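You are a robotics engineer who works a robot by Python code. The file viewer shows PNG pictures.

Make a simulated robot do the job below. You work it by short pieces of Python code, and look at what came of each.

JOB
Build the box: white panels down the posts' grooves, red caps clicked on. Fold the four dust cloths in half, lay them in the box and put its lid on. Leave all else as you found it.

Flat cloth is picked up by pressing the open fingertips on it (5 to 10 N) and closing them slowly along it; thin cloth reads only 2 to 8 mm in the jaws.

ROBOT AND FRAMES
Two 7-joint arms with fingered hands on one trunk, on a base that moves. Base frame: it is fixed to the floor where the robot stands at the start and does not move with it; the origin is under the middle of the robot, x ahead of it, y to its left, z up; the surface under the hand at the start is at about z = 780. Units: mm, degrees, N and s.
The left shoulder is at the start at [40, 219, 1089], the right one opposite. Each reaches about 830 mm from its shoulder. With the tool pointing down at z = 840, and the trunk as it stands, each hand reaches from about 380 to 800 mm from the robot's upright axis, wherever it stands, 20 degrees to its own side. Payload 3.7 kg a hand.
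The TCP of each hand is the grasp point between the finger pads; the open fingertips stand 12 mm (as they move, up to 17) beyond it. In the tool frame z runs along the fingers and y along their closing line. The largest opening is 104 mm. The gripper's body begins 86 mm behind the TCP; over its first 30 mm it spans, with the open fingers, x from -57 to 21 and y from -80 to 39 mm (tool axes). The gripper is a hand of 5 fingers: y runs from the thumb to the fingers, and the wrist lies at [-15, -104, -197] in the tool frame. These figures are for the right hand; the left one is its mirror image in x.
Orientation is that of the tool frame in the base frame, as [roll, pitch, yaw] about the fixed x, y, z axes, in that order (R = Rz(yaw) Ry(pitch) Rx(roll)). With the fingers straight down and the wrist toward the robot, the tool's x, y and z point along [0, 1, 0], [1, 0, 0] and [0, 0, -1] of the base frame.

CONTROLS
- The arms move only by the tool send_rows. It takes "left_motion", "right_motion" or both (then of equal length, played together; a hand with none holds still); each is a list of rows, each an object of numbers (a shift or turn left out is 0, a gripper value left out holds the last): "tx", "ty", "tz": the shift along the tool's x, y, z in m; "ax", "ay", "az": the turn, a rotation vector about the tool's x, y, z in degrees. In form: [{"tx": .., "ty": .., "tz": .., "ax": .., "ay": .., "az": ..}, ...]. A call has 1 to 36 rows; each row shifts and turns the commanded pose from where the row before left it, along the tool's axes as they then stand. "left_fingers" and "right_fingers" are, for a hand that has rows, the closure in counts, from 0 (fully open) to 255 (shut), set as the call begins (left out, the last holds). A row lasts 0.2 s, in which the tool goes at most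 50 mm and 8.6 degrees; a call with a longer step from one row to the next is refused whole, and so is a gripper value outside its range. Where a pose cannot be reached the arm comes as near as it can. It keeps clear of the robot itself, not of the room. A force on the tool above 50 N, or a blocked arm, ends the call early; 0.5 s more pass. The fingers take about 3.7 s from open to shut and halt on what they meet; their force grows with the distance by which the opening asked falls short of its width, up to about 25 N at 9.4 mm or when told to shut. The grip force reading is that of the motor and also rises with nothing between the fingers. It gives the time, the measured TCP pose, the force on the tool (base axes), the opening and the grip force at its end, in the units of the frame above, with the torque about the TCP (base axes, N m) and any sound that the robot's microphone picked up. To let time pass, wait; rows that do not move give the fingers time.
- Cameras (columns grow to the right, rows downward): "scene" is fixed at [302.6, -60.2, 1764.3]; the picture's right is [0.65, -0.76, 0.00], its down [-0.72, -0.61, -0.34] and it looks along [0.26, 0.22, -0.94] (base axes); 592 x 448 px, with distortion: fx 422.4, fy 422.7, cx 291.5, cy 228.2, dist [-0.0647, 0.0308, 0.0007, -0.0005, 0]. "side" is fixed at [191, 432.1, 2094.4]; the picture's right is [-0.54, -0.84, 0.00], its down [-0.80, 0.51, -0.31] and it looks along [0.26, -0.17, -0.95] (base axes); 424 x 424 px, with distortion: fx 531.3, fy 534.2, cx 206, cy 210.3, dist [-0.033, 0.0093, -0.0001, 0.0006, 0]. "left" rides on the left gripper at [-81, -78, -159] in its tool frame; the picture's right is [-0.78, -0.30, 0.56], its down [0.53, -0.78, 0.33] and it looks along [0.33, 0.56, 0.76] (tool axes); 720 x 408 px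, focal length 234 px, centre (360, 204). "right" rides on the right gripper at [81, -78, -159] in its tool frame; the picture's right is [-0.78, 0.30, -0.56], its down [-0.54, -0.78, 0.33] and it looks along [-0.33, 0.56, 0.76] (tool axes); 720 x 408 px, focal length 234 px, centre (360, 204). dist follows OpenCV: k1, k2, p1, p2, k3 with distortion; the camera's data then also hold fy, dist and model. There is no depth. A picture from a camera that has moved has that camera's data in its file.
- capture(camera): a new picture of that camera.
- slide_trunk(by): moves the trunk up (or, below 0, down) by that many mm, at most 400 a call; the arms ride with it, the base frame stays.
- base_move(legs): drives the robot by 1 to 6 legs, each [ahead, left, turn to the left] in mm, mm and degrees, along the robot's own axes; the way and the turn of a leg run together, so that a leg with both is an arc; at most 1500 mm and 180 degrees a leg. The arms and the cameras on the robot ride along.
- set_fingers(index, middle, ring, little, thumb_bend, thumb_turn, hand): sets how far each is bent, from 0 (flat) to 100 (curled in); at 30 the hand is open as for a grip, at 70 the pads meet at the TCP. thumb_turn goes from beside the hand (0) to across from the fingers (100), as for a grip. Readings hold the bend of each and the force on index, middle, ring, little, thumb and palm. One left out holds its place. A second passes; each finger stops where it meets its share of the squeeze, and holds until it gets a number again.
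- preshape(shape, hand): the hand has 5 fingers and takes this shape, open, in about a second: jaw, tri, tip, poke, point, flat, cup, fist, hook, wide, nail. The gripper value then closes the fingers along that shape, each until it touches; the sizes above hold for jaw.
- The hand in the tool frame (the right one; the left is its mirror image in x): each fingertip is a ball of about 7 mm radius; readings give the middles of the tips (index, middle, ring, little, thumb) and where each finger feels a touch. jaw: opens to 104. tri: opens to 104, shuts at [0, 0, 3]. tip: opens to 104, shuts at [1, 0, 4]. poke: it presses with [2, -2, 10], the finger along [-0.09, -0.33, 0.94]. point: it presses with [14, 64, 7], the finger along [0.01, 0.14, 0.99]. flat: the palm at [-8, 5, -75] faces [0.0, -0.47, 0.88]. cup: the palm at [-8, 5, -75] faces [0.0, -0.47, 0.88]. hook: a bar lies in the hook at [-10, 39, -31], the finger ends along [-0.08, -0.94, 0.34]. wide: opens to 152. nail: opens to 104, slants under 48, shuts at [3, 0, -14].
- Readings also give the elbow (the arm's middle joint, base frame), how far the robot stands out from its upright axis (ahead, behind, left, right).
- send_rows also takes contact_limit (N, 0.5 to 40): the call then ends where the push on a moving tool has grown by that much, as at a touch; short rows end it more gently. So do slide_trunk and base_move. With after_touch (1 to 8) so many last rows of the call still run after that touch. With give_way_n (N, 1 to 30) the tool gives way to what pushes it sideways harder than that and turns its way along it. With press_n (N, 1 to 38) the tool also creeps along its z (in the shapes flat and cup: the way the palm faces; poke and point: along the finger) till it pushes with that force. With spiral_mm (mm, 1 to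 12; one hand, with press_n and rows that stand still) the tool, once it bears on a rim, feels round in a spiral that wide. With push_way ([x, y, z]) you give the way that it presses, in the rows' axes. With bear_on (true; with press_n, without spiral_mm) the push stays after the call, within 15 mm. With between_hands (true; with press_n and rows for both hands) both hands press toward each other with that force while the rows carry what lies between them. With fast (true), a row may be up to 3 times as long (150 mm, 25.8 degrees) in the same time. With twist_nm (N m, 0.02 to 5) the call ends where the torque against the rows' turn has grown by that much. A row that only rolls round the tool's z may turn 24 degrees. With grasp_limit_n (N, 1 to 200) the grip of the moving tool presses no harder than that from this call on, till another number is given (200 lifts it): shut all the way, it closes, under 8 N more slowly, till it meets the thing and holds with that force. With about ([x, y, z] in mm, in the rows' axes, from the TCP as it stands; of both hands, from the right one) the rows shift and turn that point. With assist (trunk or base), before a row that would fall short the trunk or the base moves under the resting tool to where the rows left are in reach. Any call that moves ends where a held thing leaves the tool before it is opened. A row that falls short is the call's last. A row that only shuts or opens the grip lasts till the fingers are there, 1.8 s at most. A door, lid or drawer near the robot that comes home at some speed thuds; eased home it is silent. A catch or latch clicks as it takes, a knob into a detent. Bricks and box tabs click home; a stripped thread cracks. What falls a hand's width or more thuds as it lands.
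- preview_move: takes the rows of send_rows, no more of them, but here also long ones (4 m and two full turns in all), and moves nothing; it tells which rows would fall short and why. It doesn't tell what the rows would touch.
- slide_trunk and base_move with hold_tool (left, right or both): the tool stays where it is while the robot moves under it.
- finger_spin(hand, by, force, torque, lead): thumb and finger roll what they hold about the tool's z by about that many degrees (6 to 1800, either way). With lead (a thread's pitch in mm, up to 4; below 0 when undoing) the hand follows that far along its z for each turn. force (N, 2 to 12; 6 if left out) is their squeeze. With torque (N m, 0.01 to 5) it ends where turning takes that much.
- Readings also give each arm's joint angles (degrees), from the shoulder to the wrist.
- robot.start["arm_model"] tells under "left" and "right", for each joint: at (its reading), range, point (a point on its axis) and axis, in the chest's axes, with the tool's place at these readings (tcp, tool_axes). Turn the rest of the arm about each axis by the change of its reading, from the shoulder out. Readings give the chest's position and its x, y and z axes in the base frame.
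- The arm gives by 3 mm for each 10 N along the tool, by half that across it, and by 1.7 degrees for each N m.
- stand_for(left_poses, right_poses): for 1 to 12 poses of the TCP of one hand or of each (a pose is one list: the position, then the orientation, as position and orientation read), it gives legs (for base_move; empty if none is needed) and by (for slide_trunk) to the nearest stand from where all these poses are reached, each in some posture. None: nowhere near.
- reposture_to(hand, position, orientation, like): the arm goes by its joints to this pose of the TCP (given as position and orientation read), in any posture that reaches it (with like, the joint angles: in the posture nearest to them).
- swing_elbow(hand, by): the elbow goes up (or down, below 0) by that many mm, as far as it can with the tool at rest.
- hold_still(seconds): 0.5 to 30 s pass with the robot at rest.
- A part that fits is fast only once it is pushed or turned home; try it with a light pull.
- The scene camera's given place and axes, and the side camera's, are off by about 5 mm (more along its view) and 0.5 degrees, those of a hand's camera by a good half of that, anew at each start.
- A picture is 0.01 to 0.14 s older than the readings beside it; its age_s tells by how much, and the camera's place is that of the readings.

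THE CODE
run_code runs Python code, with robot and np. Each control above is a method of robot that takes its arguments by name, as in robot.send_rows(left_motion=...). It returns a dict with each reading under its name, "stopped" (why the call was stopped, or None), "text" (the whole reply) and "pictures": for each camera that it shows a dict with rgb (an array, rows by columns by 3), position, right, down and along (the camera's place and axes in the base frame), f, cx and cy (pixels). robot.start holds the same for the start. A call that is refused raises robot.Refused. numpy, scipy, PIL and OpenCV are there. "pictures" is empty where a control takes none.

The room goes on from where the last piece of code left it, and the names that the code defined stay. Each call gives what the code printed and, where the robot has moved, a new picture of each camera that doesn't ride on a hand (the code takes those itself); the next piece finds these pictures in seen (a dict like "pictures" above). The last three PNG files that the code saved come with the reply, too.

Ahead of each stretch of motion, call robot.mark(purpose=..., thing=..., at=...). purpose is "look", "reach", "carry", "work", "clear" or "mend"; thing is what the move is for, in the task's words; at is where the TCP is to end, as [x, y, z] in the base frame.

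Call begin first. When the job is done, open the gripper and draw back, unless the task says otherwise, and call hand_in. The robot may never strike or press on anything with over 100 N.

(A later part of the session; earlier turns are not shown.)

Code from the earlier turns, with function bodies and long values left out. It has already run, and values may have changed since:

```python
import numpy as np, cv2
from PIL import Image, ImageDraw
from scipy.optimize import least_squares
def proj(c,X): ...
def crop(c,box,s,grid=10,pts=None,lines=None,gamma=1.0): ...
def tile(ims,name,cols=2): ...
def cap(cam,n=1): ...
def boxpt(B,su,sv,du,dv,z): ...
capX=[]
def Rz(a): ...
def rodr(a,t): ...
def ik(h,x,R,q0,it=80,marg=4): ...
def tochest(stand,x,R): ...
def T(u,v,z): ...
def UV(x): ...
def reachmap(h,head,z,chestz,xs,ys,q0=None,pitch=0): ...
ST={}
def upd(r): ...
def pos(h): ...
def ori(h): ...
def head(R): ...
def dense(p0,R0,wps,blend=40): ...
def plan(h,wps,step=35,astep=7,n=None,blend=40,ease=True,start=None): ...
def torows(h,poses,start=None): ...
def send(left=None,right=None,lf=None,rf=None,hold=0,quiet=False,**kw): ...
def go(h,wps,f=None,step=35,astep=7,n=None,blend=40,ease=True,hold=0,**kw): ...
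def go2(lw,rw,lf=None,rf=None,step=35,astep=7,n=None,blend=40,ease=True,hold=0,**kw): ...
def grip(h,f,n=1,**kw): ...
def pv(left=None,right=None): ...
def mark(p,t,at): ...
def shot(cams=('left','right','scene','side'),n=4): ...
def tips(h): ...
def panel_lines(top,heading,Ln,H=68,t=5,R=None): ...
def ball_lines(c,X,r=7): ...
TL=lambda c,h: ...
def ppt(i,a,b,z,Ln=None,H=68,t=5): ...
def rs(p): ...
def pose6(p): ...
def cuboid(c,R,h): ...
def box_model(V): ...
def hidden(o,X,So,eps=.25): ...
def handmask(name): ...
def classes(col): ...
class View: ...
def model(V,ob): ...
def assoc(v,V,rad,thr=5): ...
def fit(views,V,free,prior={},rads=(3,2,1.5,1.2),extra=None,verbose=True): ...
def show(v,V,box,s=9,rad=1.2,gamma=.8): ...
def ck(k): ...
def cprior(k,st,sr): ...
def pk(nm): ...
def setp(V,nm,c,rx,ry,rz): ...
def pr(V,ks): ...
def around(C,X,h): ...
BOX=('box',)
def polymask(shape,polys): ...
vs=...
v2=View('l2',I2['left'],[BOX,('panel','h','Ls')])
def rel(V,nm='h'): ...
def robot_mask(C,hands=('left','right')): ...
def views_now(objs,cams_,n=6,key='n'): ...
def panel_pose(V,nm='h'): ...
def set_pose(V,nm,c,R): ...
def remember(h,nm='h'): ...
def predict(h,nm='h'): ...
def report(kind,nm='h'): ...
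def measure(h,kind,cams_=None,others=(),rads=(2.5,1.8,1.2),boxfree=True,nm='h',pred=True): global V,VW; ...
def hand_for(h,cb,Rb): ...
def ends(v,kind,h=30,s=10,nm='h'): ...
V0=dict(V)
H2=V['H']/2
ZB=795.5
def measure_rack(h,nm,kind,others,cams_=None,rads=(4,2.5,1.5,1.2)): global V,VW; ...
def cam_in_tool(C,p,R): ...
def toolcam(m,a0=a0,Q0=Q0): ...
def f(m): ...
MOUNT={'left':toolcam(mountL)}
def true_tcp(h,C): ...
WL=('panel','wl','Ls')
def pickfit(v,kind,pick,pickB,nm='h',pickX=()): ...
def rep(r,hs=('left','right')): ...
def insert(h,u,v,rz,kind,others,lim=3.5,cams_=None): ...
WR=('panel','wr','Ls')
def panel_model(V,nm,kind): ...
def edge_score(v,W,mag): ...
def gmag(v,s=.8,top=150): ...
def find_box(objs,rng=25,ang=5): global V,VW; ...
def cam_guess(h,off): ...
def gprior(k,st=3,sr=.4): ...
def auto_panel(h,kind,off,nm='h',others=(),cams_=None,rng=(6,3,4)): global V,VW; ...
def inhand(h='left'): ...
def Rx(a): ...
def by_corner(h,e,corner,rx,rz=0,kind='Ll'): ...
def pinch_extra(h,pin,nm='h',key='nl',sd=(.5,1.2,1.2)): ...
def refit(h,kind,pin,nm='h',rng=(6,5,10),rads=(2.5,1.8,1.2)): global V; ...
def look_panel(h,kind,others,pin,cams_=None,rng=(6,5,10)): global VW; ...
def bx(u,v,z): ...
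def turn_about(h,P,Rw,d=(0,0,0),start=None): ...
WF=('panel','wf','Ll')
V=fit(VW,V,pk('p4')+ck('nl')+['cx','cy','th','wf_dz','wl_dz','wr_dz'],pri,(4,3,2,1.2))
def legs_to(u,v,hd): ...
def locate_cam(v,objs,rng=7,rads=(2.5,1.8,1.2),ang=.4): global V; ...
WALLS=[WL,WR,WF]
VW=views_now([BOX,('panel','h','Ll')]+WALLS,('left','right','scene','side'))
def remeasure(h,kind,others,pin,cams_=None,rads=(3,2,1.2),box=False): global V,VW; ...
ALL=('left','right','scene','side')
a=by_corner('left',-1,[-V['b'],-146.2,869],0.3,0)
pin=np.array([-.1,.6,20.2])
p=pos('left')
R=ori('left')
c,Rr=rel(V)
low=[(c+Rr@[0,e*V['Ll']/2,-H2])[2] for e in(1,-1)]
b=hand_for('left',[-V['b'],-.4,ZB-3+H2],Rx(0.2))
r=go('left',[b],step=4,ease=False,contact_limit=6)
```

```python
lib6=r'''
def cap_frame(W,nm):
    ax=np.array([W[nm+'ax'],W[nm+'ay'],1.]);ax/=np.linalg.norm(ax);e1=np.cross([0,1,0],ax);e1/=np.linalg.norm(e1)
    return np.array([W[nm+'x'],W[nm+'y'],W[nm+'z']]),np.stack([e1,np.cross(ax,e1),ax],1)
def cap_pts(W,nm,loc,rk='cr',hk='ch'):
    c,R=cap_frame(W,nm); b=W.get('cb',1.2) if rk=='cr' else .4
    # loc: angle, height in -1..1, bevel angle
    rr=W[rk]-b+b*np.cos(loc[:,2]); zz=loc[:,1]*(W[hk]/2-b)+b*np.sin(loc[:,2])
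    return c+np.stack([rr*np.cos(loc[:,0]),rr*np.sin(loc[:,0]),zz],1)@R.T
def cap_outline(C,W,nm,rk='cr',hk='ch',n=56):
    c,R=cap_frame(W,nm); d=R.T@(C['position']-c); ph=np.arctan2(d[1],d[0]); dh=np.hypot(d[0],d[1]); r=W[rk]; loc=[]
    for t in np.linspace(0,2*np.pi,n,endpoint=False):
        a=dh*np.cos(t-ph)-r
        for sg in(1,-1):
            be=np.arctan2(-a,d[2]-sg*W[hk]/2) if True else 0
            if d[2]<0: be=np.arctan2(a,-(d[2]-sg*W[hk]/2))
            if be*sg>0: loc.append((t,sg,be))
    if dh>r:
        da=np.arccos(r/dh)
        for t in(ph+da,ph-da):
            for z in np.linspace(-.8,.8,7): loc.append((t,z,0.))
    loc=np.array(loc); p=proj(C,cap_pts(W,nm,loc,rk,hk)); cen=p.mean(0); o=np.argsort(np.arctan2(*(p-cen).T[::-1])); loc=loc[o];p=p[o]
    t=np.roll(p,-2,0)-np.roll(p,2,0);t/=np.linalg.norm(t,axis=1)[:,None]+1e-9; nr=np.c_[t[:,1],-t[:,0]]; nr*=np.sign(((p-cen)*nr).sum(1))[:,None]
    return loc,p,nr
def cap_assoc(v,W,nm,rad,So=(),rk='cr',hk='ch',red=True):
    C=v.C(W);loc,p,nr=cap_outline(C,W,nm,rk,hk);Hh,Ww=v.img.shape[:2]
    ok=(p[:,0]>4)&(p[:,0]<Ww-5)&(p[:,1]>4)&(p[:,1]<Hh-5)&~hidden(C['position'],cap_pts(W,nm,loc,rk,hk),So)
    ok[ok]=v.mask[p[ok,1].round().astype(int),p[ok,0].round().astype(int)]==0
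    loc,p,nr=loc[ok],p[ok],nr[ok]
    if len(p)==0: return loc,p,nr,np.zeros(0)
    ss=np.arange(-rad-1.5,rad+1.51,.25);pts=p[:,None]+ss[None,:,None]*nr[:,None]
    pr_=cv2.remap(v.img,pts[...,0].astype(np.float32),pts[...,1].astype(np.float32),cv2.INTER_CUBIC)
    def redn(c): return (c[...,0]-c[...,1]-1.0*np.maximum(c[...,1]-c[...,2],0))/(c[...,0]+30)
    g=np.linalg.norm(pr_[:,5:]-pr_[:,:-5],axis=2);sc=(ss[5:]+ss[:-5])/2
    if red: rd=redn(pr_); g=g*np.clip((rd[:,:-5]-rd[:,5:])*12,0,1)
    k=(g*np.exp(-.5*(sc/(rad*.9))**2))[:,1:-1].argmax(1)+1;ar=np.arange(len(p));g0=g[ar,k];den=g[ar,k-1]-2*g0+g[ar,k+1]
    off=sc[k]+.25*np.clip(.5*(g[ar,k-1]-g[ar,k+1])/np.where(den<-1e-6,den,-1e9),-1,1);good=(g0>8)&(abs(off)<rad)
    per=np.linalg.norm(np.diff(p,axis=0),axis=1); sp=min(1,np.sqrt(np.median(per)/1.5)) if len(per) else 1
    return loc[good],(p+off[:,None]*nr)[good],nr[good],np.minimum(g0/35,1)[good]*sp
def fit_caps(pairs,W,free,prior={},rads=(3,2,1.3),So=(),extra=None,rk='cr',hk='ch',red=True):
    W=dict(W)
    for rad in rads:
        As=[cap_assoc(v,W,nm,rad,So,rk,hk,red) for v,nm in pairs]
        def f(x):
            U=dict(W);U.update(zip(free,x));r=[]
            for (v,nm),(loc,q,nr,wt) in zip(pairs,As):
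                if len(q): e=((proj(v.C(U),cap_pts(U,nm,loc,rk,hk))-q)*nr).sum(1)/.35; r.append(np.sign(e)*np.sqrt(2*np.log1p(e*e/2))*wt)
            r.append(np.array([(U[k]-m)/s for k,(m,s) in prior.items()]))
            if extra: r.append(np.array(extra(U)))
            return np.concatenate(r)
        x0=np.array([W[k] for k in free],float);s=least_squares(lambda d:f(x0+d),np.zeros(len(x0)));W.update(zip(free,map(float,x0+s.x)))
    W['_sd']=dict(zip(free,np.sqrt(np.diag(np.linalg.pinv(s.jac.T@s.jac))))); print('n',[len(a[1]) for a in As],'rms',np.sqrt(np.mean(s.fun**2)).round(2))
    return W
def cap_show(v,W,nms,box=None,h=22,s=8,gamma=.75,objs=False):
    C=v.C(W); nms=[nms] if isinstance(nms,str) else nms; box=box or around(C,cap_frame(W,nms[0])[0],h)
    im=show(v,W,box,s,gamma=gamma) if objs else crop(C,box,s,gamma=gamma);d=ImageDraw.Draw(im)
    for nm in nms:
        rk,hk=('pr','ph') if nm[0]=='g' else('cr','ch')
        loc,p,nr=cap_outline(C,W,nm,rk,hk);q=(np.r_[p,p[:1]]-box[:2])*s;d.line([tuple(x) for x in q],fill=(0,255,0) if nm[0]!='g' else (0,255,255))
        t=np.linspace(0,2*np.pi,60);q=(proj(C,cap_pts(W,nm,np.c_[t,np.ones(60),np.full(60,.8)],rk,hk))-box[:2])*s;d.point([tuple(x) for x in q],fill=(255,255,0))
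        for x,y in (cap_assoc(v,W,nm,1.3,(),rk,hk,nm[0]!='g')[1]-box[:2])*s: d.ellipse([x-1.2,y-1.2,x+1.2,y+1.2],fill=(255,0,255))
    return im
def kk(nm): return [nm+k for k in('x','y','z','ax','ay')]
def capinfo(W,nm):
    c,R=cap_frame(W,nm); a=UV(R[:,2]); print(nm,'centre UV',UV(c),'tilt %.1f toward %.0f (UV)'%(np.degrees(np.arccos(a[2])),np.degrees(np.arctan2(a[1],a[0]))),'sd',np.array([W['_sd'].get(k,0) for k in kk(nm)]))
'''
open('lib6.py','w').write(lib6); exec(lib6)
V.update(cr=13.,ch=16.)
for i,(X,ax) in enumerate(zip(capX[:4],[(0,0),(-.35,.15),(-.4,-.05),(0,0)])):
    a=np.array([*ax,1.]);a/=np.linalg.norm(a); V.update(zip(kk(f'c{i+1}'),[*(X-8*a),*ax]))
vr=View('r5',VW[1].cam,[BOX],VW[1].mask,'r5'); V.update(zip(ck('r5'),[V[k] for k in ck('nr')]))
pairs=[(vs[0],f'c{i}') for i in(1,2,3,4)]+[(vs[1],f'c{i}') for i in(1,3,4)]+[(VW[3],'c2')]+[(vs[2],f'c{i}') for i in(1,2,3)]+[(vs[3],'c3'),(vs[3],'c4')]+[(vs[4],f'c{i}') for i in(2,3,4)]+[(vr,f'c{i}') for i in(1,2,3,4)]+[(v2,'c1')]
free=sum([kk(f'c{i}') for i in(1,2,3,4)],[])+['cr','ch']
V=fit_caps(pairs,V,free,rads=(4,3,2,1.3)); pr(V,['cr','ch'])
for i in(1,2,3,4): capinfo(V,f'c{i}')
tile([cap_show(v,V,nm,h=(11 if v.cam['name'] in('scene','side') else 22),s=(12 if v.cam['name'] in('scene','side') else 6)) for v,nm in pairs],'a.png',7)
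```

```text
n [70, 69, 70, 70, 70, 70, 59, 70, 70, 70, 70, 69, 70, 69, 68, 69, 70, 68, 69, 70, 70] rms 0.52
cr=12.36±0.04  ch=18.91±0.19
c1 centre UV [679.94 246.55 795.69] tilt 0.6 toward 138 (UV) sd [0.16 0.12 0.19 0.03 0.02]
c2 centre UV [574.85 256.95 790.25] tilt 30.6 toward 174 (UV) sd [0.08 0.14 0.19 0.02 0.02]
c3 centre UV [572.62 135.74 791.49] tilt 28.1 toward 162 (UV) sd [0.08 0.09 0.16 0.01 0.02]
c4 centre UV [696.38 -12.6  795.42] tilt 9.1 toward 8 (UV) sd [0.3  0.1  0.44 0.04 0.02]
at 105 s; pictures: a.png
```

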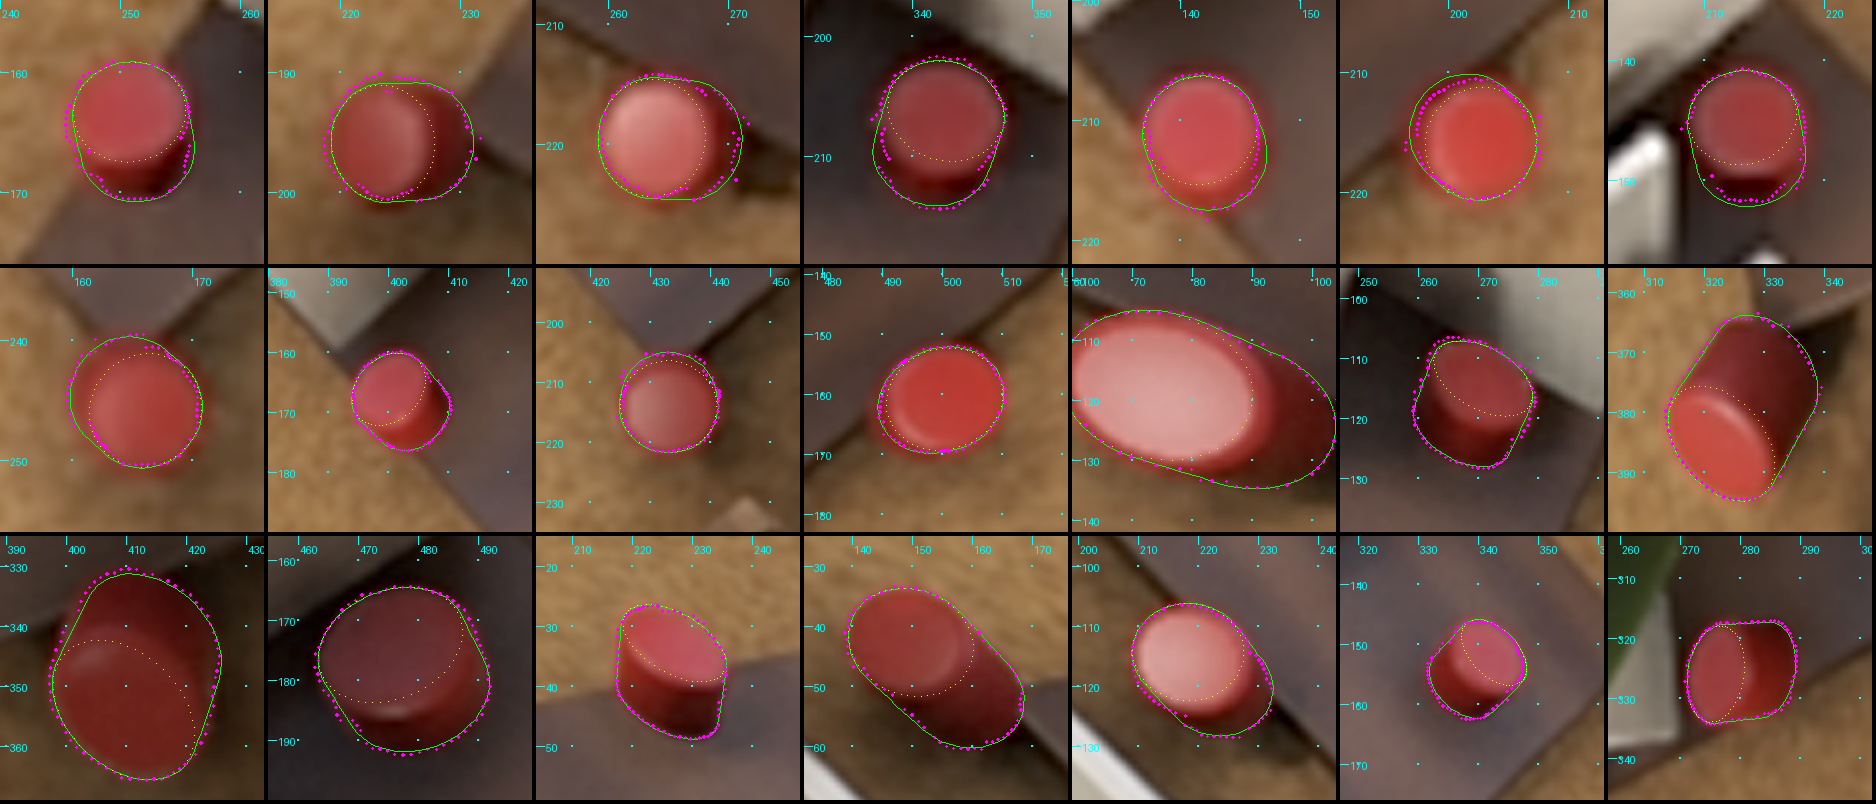

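```python
ob=[(vs[3].C(V0),V0,(1,-1),(242.3,225.3)),(VW[1].C(V),V,(-1,-1),(88,378.3))]
imgs=[crop(VW[0].C(V),around(VW[0].C(V),boxpt(V,-1,-1,0,0,868),25),14,gamma=.7)]
for zp in(871,875,879):
    pass
def peg_lines(W,su,sv,r,zs): return [[boxpt(W,su,sv,r*np.cos(t),r*np.sin(t),z) for t in np.linspace(0,2*np.pi,25)] for z in zs]
ims=[]
for C,W,(su,sv) in[(VW[0].C(V),V,(-1,-1)),(VW[1].C(V),V,(-1,-1)),(VW[1].C(V),V,(1,-1)),(v2.C(V0),V0,(-1,-1)),(v2.C(V0),V0,(1,-1)),(VW[0].C(V),V,(1,-1))]:
    ims.append(crop(C,around(C,boxpt(W,su,sv,0,0,868),18),14,gamma=.7,lines=peg_lines(W,su,sv,4.2,[W['zt'],W['zt']+8])))
tile(ims,'a.png',3)
```

```text
at 105 s; pictures: a.png
```

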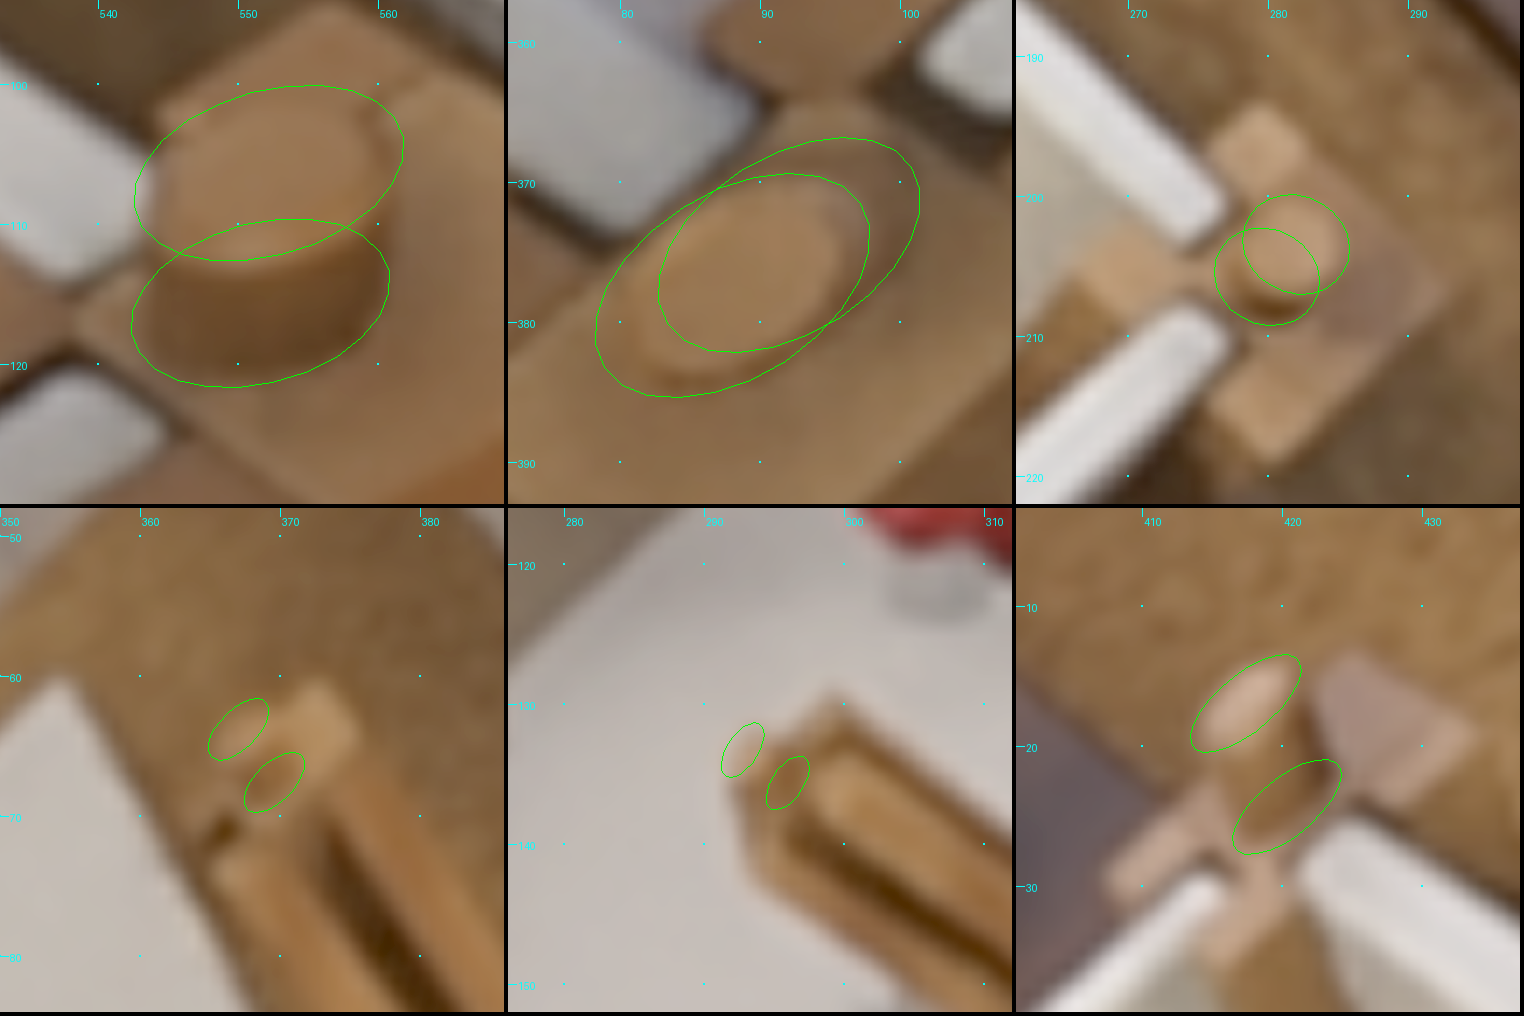

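```python
WN=('panel','wn','Ll'); WALLS=[WL,WR,WF,WN]
def tool_for(tilt,toward,hd):
    """tool z = -axis; axis leans by tilt toward (UV degrees); heading in UV degrees"""
    a=T(np.sin(np.radians(tilt))*np.cos(np.radians(toward)),np.sin(np.radians(tilt))*np.sin(np.radians(toward)),np.cos(np.radians(tilt)))
    y=T(np.cos(np.radians(hd)),np.sin(np.radians(hd)),0); z=-a; y=y-z*(y@z); y/=np.linalg.norm(y); return np.stack([np.cross(y,z),y,z],1)
CAPIN=np.array([0,.4,5.5])
R3=tool_for(19,163,-105); g3=cap_frame(V,'c3')[0]-R3@CAPIN; print(UV(g3),R3[:,2])
p=pos('left')
mark('clear','last long white panel',p+[0,0,50])
r=grip('left',162,quiet=True); print(ST['left_width'],ST['left_finger forces'],ST['left_force'])
hov=g3+[0,0,38]
lp=plan('left',[(p+[0,0,50],None),(g3+T(0,0,112),R3),(hov,None)],step=30,astep=7.5,blend=[20,30]); print(len(lp))
pv(lp+[(g3,R3)])
def elbow_track(h,poses):
    q=np.array(ST[h+'_joint angles']);x,y,hd=ST['robot x, y, heading'];st=(ST['chest position'][0],ST['chest position'][1],hd,ST['chest position'][2]);out=[]
    for X,R in poses:
        q,e,P=ik(h,*tochest(st,X,R),q,it=14,marg=1); out.append(np.r_[UV(Rz(hd)@P[3]+[st[0],st[1],st[3]]),e,q])
    return np.array(out)
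print(elbow_track('left',lp+[(g3,R3)])[::3].round())
```

```text
[571.01 136.65 796.68] [ 0.32 -0.05 -0.95]
38.3 [0.0, 0.0, 0.0, 0.1, 0.0, 0.1] [0.2, 0.2, 0.2]
21
every row is in reach
[[ 314.  412. 1115.    0.   95.   15. -103.  132.   51.  -97.  118.]
 [ 302.  439. 1143.    0.  101.   20.  -99.  131.   54.  -90.  104.]
 [ 285.  481. 1143.    0.  101.   29. -102.  125.   50.  -69.   76.]
 [ 275.  498. 1147.    0.  103.   32. -105.  114.   60.  -47.   43.]
 [ 280.  489. 1150.    0.  103.   30. -108.   97.   92.  -34.   -8.]
 [ 299.  459. 1109.    0.   94.   24.  -96.   75.  116.  -49.  -59.]
 [ 312.  422. 1076.    0.   87.   17.  -91.   58.  121.  -58.  -82.]
 [ 310.  413. 1036.    0.   80.   16.  -92.   54.  120.  -54.  -88.]]
at 107 s; pictures: scene, side
```

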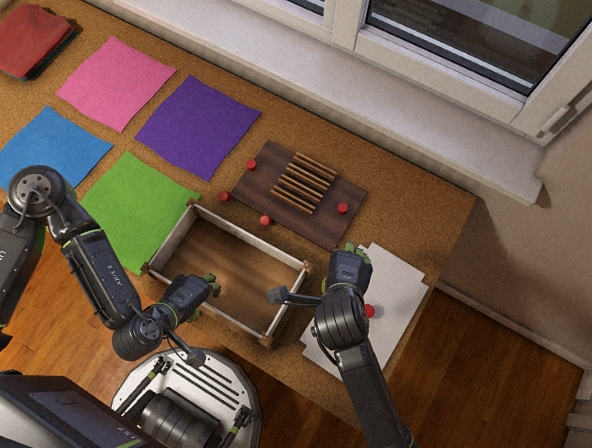

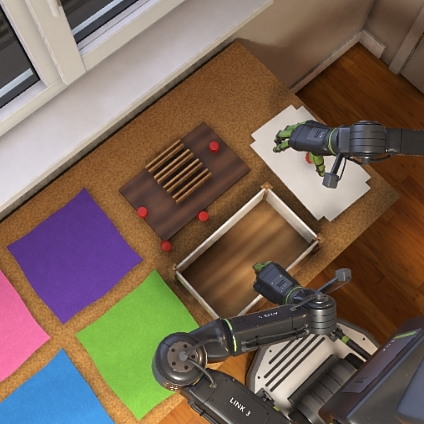

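```python
mark('reach','first red cap',g3)
r=send(lp)
def see_cap(h,nm,off,cams_=None,freeang=True,rng=6):
    """place the hand camera on the box, then the cap; returns the cap centre in the tool frame"""
    global V,VW
    cam_guess(h,off); VW=views_now([BOX]+WALLS,cams_ or (h,'scene','side'))
    for v in VW:
        if v.key in('left','right'):
            if v.key!=h: cam_guess(v.key,OFF[v.key])
            locate_cam(v,[BOX]+WALLS,rng)
    pt,Rt=true_tcp(h,VW[0].C(V)); OFF[h]=pt-pos(h)
    c,R=cap_frame(V,nm); print('cap in tool (world model)',Rt.T@(c-pt))
    return pt,Rt
OFF={'left':T(1,-2,1),'right':T(1,3.5,-1.6)}
pt,Rt=see_cap('left','c3',T(1,-2,1))
tile([cap_show(VW[0],V,'c3',h=50,s=8),show(VW[0],V,(180,20,720,408),2.1)],'a.png')
```

```text
t=111.7 left p=[543.1 225.5 833.6] uv=[571.69 137.76] head=-96.26 z=[0.323, -0.043, -0.945] F=[0.0, 0.0, -0.3] M=[-0.03, 0.01, 0.01] w=38.3 gf=0.1 ff=[0.0, 0.0, 0.0, 0.0, 0.0, 0.1] q=[83.7, 17.1, -90.6, 57.3, 119.0, -56.3, -83.9]
  > left joints allow a turn about the tool's z of: [40.0, -30.0]
  elbow left [ 310.97  423.47 1055.  ]
n [257] rms 0.56
left true-told UV [ 1.56 -4.6  -1.03] [0.42 0.02 0.05]
cap in tool (world model) [-14.55  -2.36  38.45]
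at 112 s; pictures: scene, side
```

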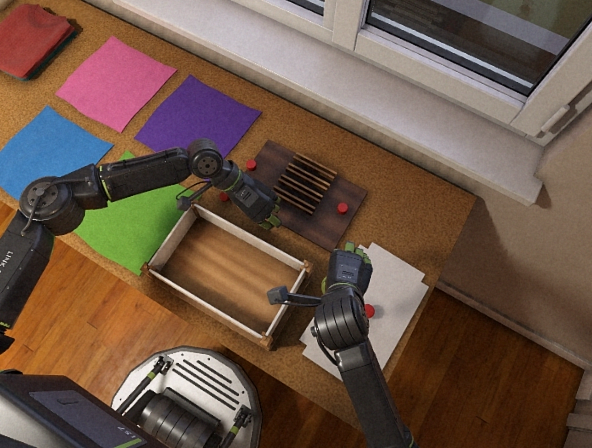

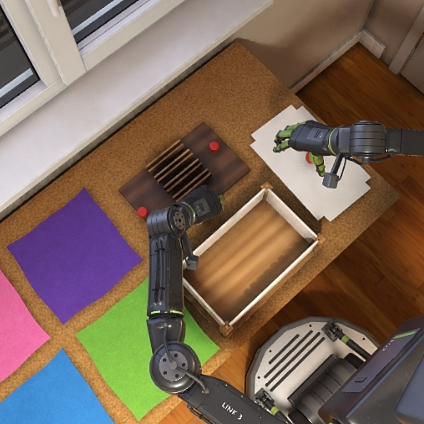

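```python
_tile=tile
def tile(ims,name,cols=2):
    _tile(ims,name,cols); im=Image.open(name); k=min(1,1900/im.width,1500/im.height)
    if k<1: im.resize((int(im.width*k),int(im.height*k)),Image.LANCZOS).save(name)
I=shot(('right',))
tile([cap_show(VW[0],V,'c3',h=45,s=7),show(VW[0],V,(180,20,720,408),1.65)],'a.png')
crop(I['right'],(60,0,400,220),3,gamma=.7).save('b.png')
```

```text
at 112 s; pictures: a.png, b.png
```

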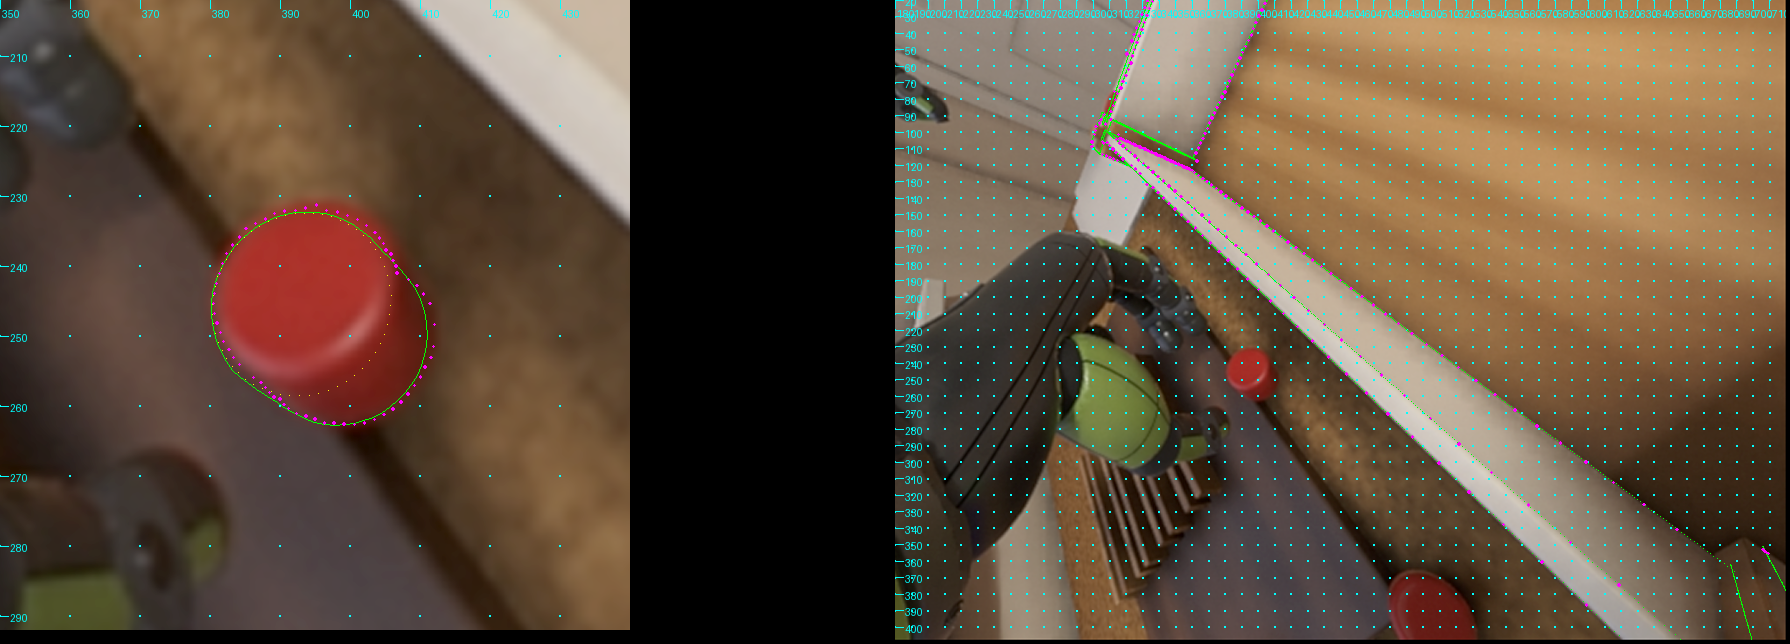

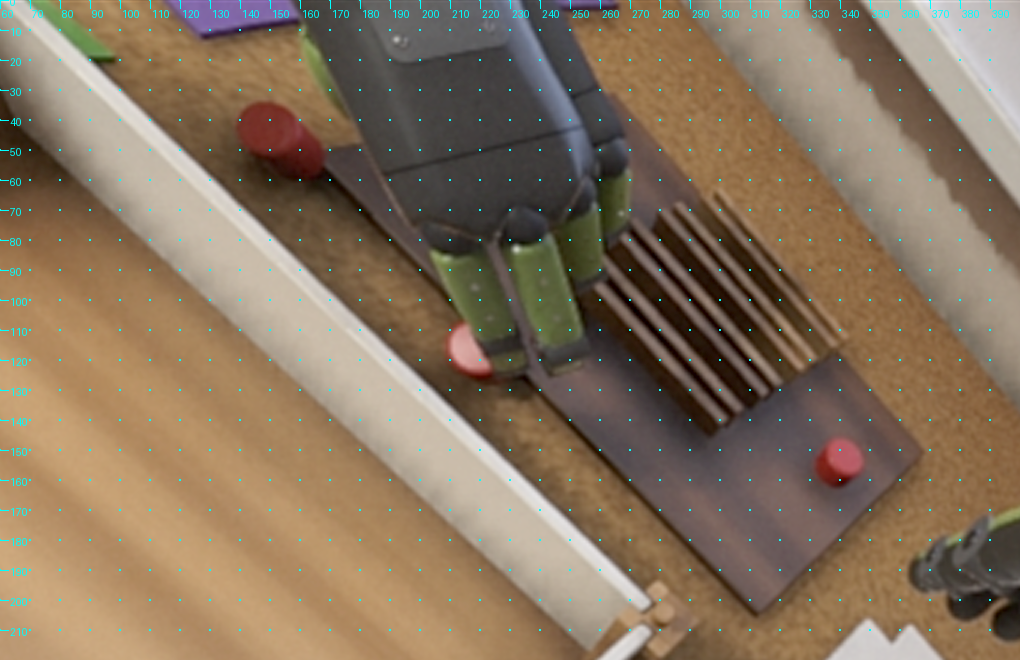

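```python
r=go('left',[(g3-OFF['left']+T(-.3,0,0),R3)],step=5,ease=False,contact_limit=3)
if not r['stopped']:
    r=grip('left',255); print(ST['left_fingertips'],ST['left_bend'])
I=shot(('left',)); crop(I['left'],(315,195,415,295),8,gamma=.7).save('a.png')
```

```text
t=113.9 left p=[539.3 229.2 798.4] uv=[568.52 142.01] head=-96.26 z=[0.324, -0.043, -0.945] F=[0.0, -0.1, -0.3] M=[-0.01, -0.01, 0.03] w=38.3 gf=0.0 ff=[0.0, 0.0, 0.0, 0.1, 0.1, 0.2] q=[79.8, 17.3, -90.2, 56.7, 117.4, -54.3, -86.2]
  > left joints allow a turn about the tool's z of: [40.0, -30.0]
  elbow left [ 306.96  424.31 1033.7 ]
t=115.6 left p=[539.3 229.1 798.5] uv=[568.5  141.91] head=-96.26 z=[0.323, -0.043, -0.945] F=[-0.7, 0.1, 0.2] M=[0.03, 0.01, 0.03] w=15.5 gf=17.6 ff=[9.3, 6.8, 0.0, 0.0, 17.2, 0.0] q=[79.8, 17.2, -90.2, 56.7, 117.5, -54.3, -86.2]
  > left_mean force: [-0.26, -0.16, 0.11]
  > left_touch: [[-6.9, 10.2, 4.6], [7.1, 8.8, 4.5], -, -, [0.7, -14.2, 3.1]]
  > right_mean force: [-0.07, -0.12, 0.0]
  > left joints allow a turn about the tool's z of: [40.0, -30.0]
  elbow left [ 307.91  423.95 1034.  ]
[[-8.9, 14.3, 5.3], [9.4, 12.1, 3.7], [24.1, -6.9, -59.7], [35.4, -7.6, -66.3], [-1.0, -19.5, 3.4]] [64.0, 66.0, 98.0, 99.0, 62.0, 100.0]
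at 116 s; pictures: scene, side, a.png
```

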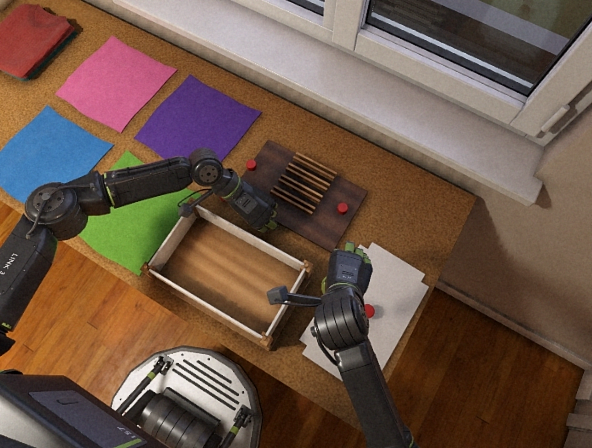

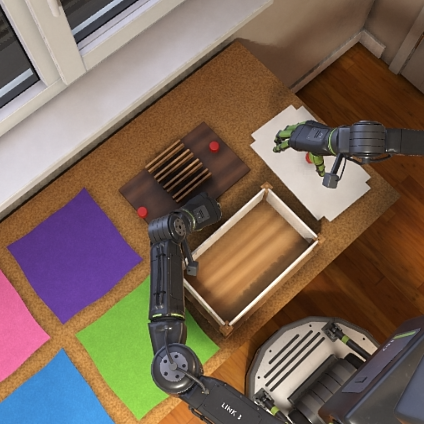

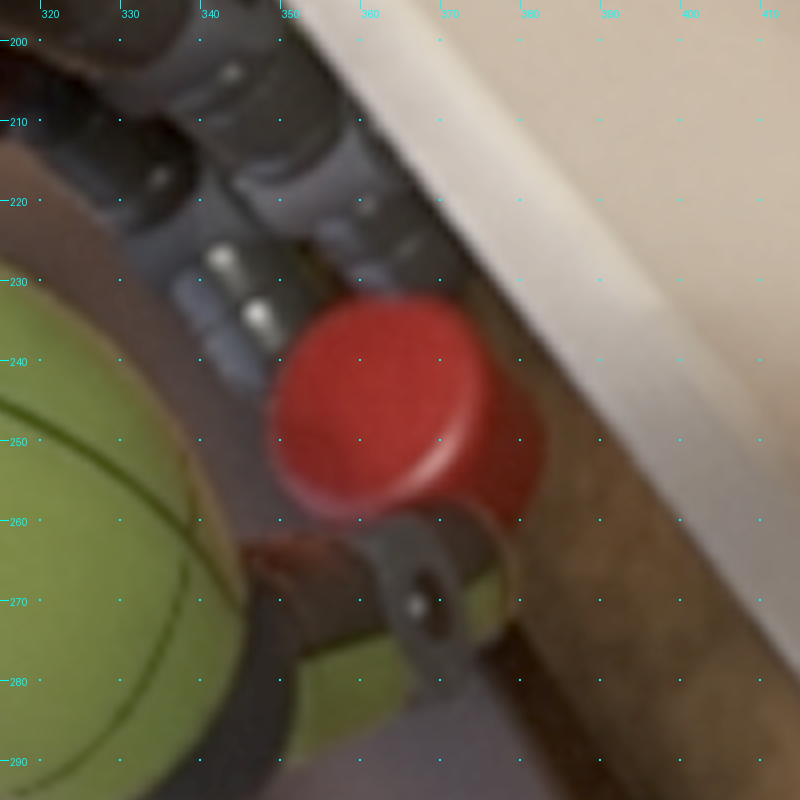

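```python
lib7=r'''
_cap_assoc=cap_assoc if '_cap_assoc' not in globals() else _cap_assoc
def cap_assoc(v,W,nm,rad,So=(),rk='cr',hk='ch',red=True):
    out=_cap_assoc(v,W,nm,rad,So,rk,hk,red)
    if not getattr(v,'ring',False): return out
    C=v.C(W);c,R=cap_frame(W,nm);d=R.T@(C['position']-c);ph=np.arctan2(d[1],d[0]);t=ph+np.linspace(-1.15,1.15,19)
    loc=np.c_[t,np.ones(19),np.full(19,W.get('rb',.45))];p=proj(C,cap_pts(W,nm,loc));tt=proj(C,cap_pts(W,nm,loc+[.01,0,0]))-p;tt/=np.linalg.norm(tt,axis=1)[:,None];nr=np.c_[tt[:,1],-tt[:,0]]
    nr*=np.sign(((p-proj(C,c+R[:,2]*W['ch']/2))*nr).sum(1))[:,None]
    ok=v.mask[p[:,1].round().astype(int).clip(0,v.mask.shape[0]-1),p[:,0].round().astype(int).clip(0,v.mask.shape[1]-1)]==0
    ss=np.arange(-rad-1.5,rad+1.51,.25);pts=p[:,None]+ss[None,:,None]*nr[:,None]
    pr_=cv2.remap(v.img,pts[...,0].astype(np.float32),pts[...,1].astype(np.float32),cv2.INTER_CUBIC)[...,0]
    g=np.maximum(pr_[:,:-5]-pr_[:,5:],0);sc=(ss[5:]+ss[:-5])/2;k=g[:,1:-1].argmax(1)+1;ar=np.arange(19);g0=g[ar,k];den=g[ar,k-1]-2*g0+g[ar,k+1]
    off=sc[k]+.25*np.clip(.5*(g[ar,k-1]-g[ar,k+1])/np.where(den<-1e-6,den,-1e9),-1,1);ok&=(g0>6)&(abs(off)<rad)
    return np.r_[out[0],loc[ok]],np.r_[out[1],(p+off[:,None]*nr)[ok]],np.r_[out[2],nr[ok]],np.r_[out[3],np.minimum(g0/25,1)[ok]*.8]
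def tool_view(h,n=6):
    c=dict(MOUNT[h]); c['rgb']=cap(h,n)['rgb']; c['name']=h
    tb=np.array(ST[h+'_fingertips'][4]); u,v=proj(c,tb); sg=1 if h=='left' else -1
    m=polymask((408,720),[[(u+sg*a,v+b) for a,b in[(-60,-8),(-24,-8),(-8,-10),(2,-13),(9,-11),(14,-3),(14,8),(6,22),(-60,40)]]])
    w=View('tool',c,[],m,'none'); w.ring=True; return w
def touches(h):
    t=[l for l in LAST['text'].split('\n') if l.startswith(h+'_touch')]
    return [np.array(x) for x in eval(t[0].split(':',1)[1].replace('-,','None,').replace('-]','None]')) if x is not None] if t else []
def cap_in_hand(h,guess=None,name='ch_'+'t'):
    """fit in a frame = tool frame with z reversed cap axis; returns centre, axis (up) in the tool frame"""
    w=tool_view(h); F=np.diag([1.,-1,-1]); c=dict(w.cam)
    for k in('position','right','down','along'): c[k]=F@np.array(c[k])
    w.cam=c; W={k:V[k] for k in('cr','ch','cb','rb')}
    c0,a0_=guess; c0=F@c0;a0_=F@a0_; W.update(zip(kk('k'),[*c0,a0_[0]/a0_[2],a0_[1]/a0_[2]]))
    tb=np.array(ST[h+'_fingertips'])[[0,1,4]]@F
    def ex(U):
        cc,R=cap_frame(U,'k'); d=(tb-cc)@R; return (np.hypot(d[:,0],d[:,1])-U['cr']-U['rt'])/.7
    W['rt']=V.get('rt',5.5)
    W=fit_caps([(w,'k')],W,kk('k')+['rt'],{'rt':(5.5,1.),'kz':(W['kz'],2.5)},rads=(4,3,2,1.3),extra=ex)
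    cc,R=cap_frame(W,'k'); a=F@R[:,2]; print('cap in tool',F@cc,'axis',a.round(3),'tilt %.1f'%np.degrees(np.arccos(-a[2])),'rt %.1f'%W['rt'],'sd',np.array([W['_sd'][k] for k in kk('k')]),'tips along axis',((tb-cc)@R)[:,2])
    return (F@cc,a),cap_show(w,W,'k',h=30,s=10)
'''
open('lib7.py','w').write(lib7); exec(lib7)
V.update(cb=2.,rb=.45)
# sizes from close views of the upright cap 4 and of cap 3
vh=VW[0]; vh.ring=True; vh.mask=np.zeros_like(vh.mask); vs[4].ring=True; vr.ring=True; v2.ring=True
pairs=[(vs[0],'c3'),(vs[1],'c3'),(vs[2],'c3'),(vs[3],'c3'),(vs[4],'c3'),(vr,'c3'),(vh,'c3'),(vs[0],'c4'),(vs[1],'c4'),(vs[3],'c4'),(vs[4],'c4'),(vr,'c4'),(vs[0],'c1'),(vs[1],'c1'),(vs[2],'c1'),(vr,'c1'),(v2,'c1'),(vs[0],'c2'),(vs[2],'c2'),(vs[4],'c2'),(vr,'c2')]
V.update(c4ax=0,c4ay=0,c1ax=0,c1ay=0)
V=fit_caps(pairs,V,kk('c3')+kk('c2')+kk('c4')[:3]+kk('c1')[:3]+['cr','ch','cb'],rads=(2,1.3)); pr(V,['cr','ch','cb'])
for i in(1,2,3,4): capinfo(V,f'c{i}')
c,R=cap_frame(V,'c3'); Rt=ori('left')
CH,im=cap_in_hand('left',(np.array([0,-2,5.]),Rt.T@R[:,2])); print('expected axis',Rt.T@R[:,2])
tile([im,cap_show(vh,V,'c3',h=30,s=10),cap_show(vs[4],V,'c4',h=30,s=10)],'a.png',3)
```

```text
n [70, 70, 69, 69, 78, 87, 75, 70, 58, 70, 86, 89, 70, 70, 70, 89, 89, 69, 70, 81, 82] rms 0.58
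cr=12.37±0.05  ch=14.94±0.72  cb=-1.76±0.62
c1 centre UV [679.88 246.59 795.61] tilt 0.0 toward 0 (UV) sd [0.15 0.11 0.17 0.   0.  ]
c2 centre UV [574.51 256.85 790.92] tilt 31.3 toward 167 (UV) sd [0.08 0.17 0.22 0.02 0.01]
c3 centre UV [572.49 135.72 791.23] tilt 27.0 toward 170 (UV) sd [0.07 0.06 0.11 0.01 0.01]
c4 centre UV [696.76 -12.52 794.57] tilt 0.0 toward 0 (UV) sd [0.27 0.09 0.4  0.   0.  ]
n [56] rms 0.58
cap in tool [ 0.23 -2.69  7.54] axis [-0.17  0.17 -0.97] tilt 14.0 rt 5.3 sd [0.28 0.32 0.55 0.02 0.02] tips along axis [6.6  4.59 1.43]
expected axis [-0.14  0.05 -0.99]
at 116 s; pictures: a.png
```

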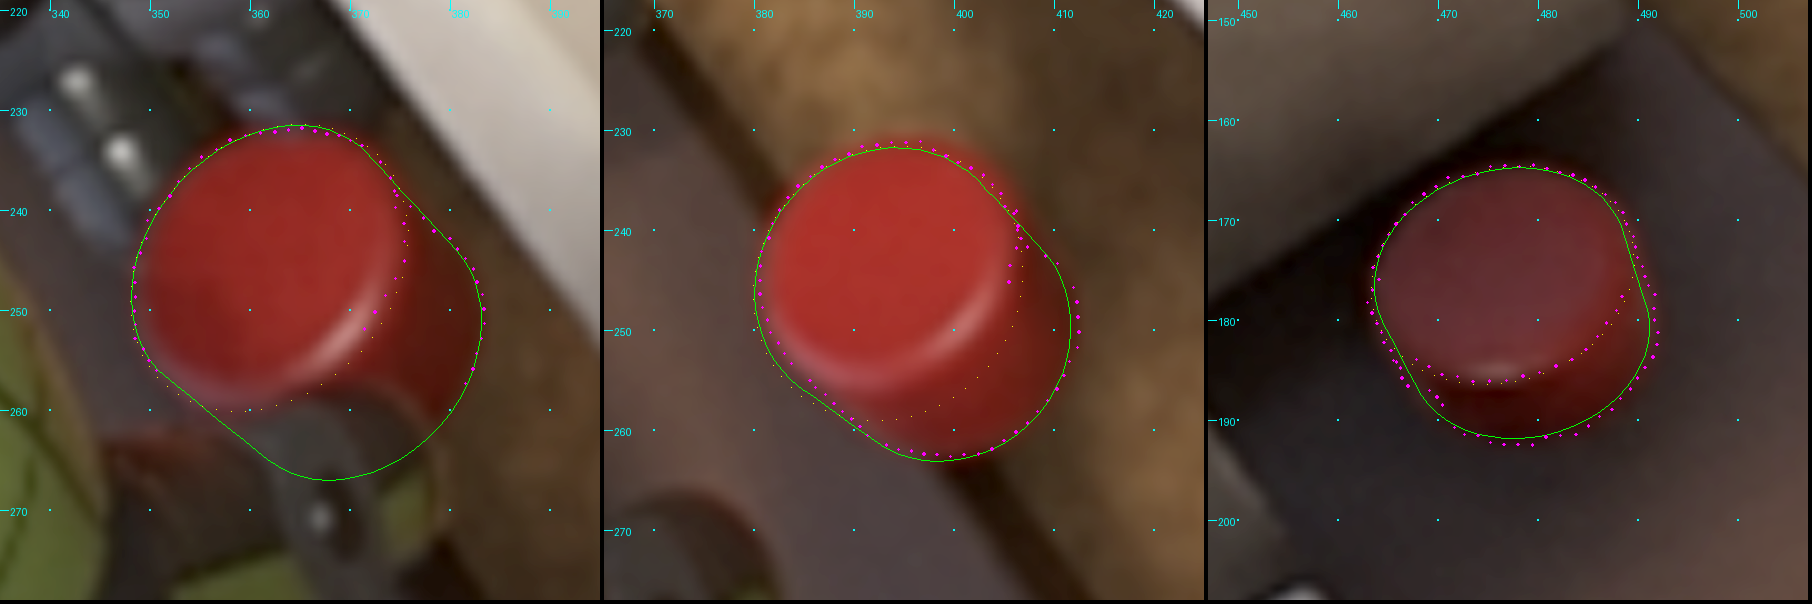

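```python
Vs=dict(V)
for cb,rb in[(1.,.7),(2.,.7),(2.,1.),(3.,.7)]:
    W=dict(Vs); W.update(cb=cb,rb=rb,ch=18.,cr=12.5,c3ax=-.38,c3ay=-.0,c2ax=-.42,c2ay=.05)
    W=fit_caps(pairs,W,kk('c3')+kk('c2')+kk('c4')[:3]+kk('c1')[:3]+['cr','ch'],rads=(3.5,2.5,2)); pr(W,['cr','ch','cb','rb'])
    for i in(1,2,3,4): capinfo(W,f'c{i}')
    if (cb,rb)==(2.,.7): Wb=W
tile([cap_show(v,Wb,nm,h=22,s=10) for v,nm in[(vh,'c3'),(vs[4],'c3'),(vs[4],'c2'),(vs[4],'c4'),(vr,'c3'),(vr,'c2'),(v2,'c1'),(vr,'c1')]],'a.png',4)
```

```text
n [70, 70, 70, 69, 84, 88, 89, 70, 65, 70, 86, 89, 70, 70, 70, 89, 89, 70, 70, 87, 88] rms 0.69
cr=12.53±0.03  ch=18.11±0.15  cb=1.00  rb=0.70
c1 centre UV [679.89 246.56 795.48] tilt 0.0 toward 0 (UV) sd [0.15 0.11 0.17 0.   0.  ]
c2 centre UV [574.61 257.18 790.4 ] tilt 33.8 toward 165 (UV) sd [0.07 0.17 0.21 0.01 0.01]
c3 centre UV [572.46 135.72 791.44] tilt 27.4 toward 176 (UV) sd [0.07 0.06 0.11 0.01 0.01]
c4 centre UV [696.97 -12.53 794.32] tilt 0.0 toward 0 (UV) sd [0.28 0.1  0.42 0.   0.  ]
n [70, 70, 70, 69, 82, 88, 88, 70, 66, 70, 86, 89, 70, 70, 70, 89, 89, 70, 70, 87, 87] rms 0.7
cr=12.61±0.03  ch=19.08±0.16  cb=2.00  rb=0.70
c1 centre UV [679.94 246.56 795.41] tilt 0.0 toward 0 (UV) sd [0.15 0.12 0.18 0.   0.  ]
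c2 centre UV [574.64 257.19 790.31] tilt 33.4 toward 166 (UV) sd [0.07 0.17 0.21 0.01 0.01]
c3 centre UV [572.38 135.82 791.52] tilt 27.8 toward -179 (UV) sd [0.07 0.06 0.11 0.01 0.01]
c4 centre UV [696.99 -12.54 794.33] tilt 0.0 toward 0 (UV) sd [0.29 0.09 0.42 0.   0.  ]
n [70, 70, 70, 68, 79, 88, 88, 70, 66, 70, 87, 89, 70, 70, 70, 89, 89, 70, 70, 88, 87] rms 0.72
cr=12.73±0.03  ch=18.61±0.16  cb=2.00  rb=1.00
c1 centre UV [679.97 246.53 795.31] tilt 0.0 toward 0 (UV) sd [0.15 0.12 0.18 0.   0.  ]
c2 centre UV [574.64 257.26 790.24] tilt 32.7 toward 168 (UV) sd [0.07 0.17 0.21 0.01 0.01]
c3 centre UV [572.42 135.92 791.55] tilt 29.1 toward -177 (UV) sd [0.07 0.07 0.11 0.01 0.01]
c4 centre UV [697.06 -12.59 794.28] tilt 0.0 toward 0 (UV) sd [0.28 0.09 0.41 0.   0.  ]
n [70, 70, 70, 68, 80, 87, 88, 70, 66, 70, 87, 89, 70, 70, 70, 89, 89, 70, 70, 88, 87] rms 0.72
cr=12.69±0.03  ch=20.03±0.16  cb=3.00  rb=0.70
c1 centre UV [679.96 246.55 795.36] tilt 0.0 toward 0 (UV) sd [0.15 0.12 0.18 0.   0.  ]
c2 centre UV [574.7  257.28 790.16] tilt 33.3 toward 166 (UV) sd [0.07 0.17 0.21 0.01 0.01]
c3 centre UV [572.35 135.93 791.64] tilt 28.5 toward -177 (UV) sd [0.07 0.07 0.11 0.01 0.01]
c4 centre UV [697.12 -12.57 794.25] tilt 0.0 toward 0 (UV) sd [0.29 0.09 0.42 0.   0.  ]
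at 116 s; pictures: a.png
```

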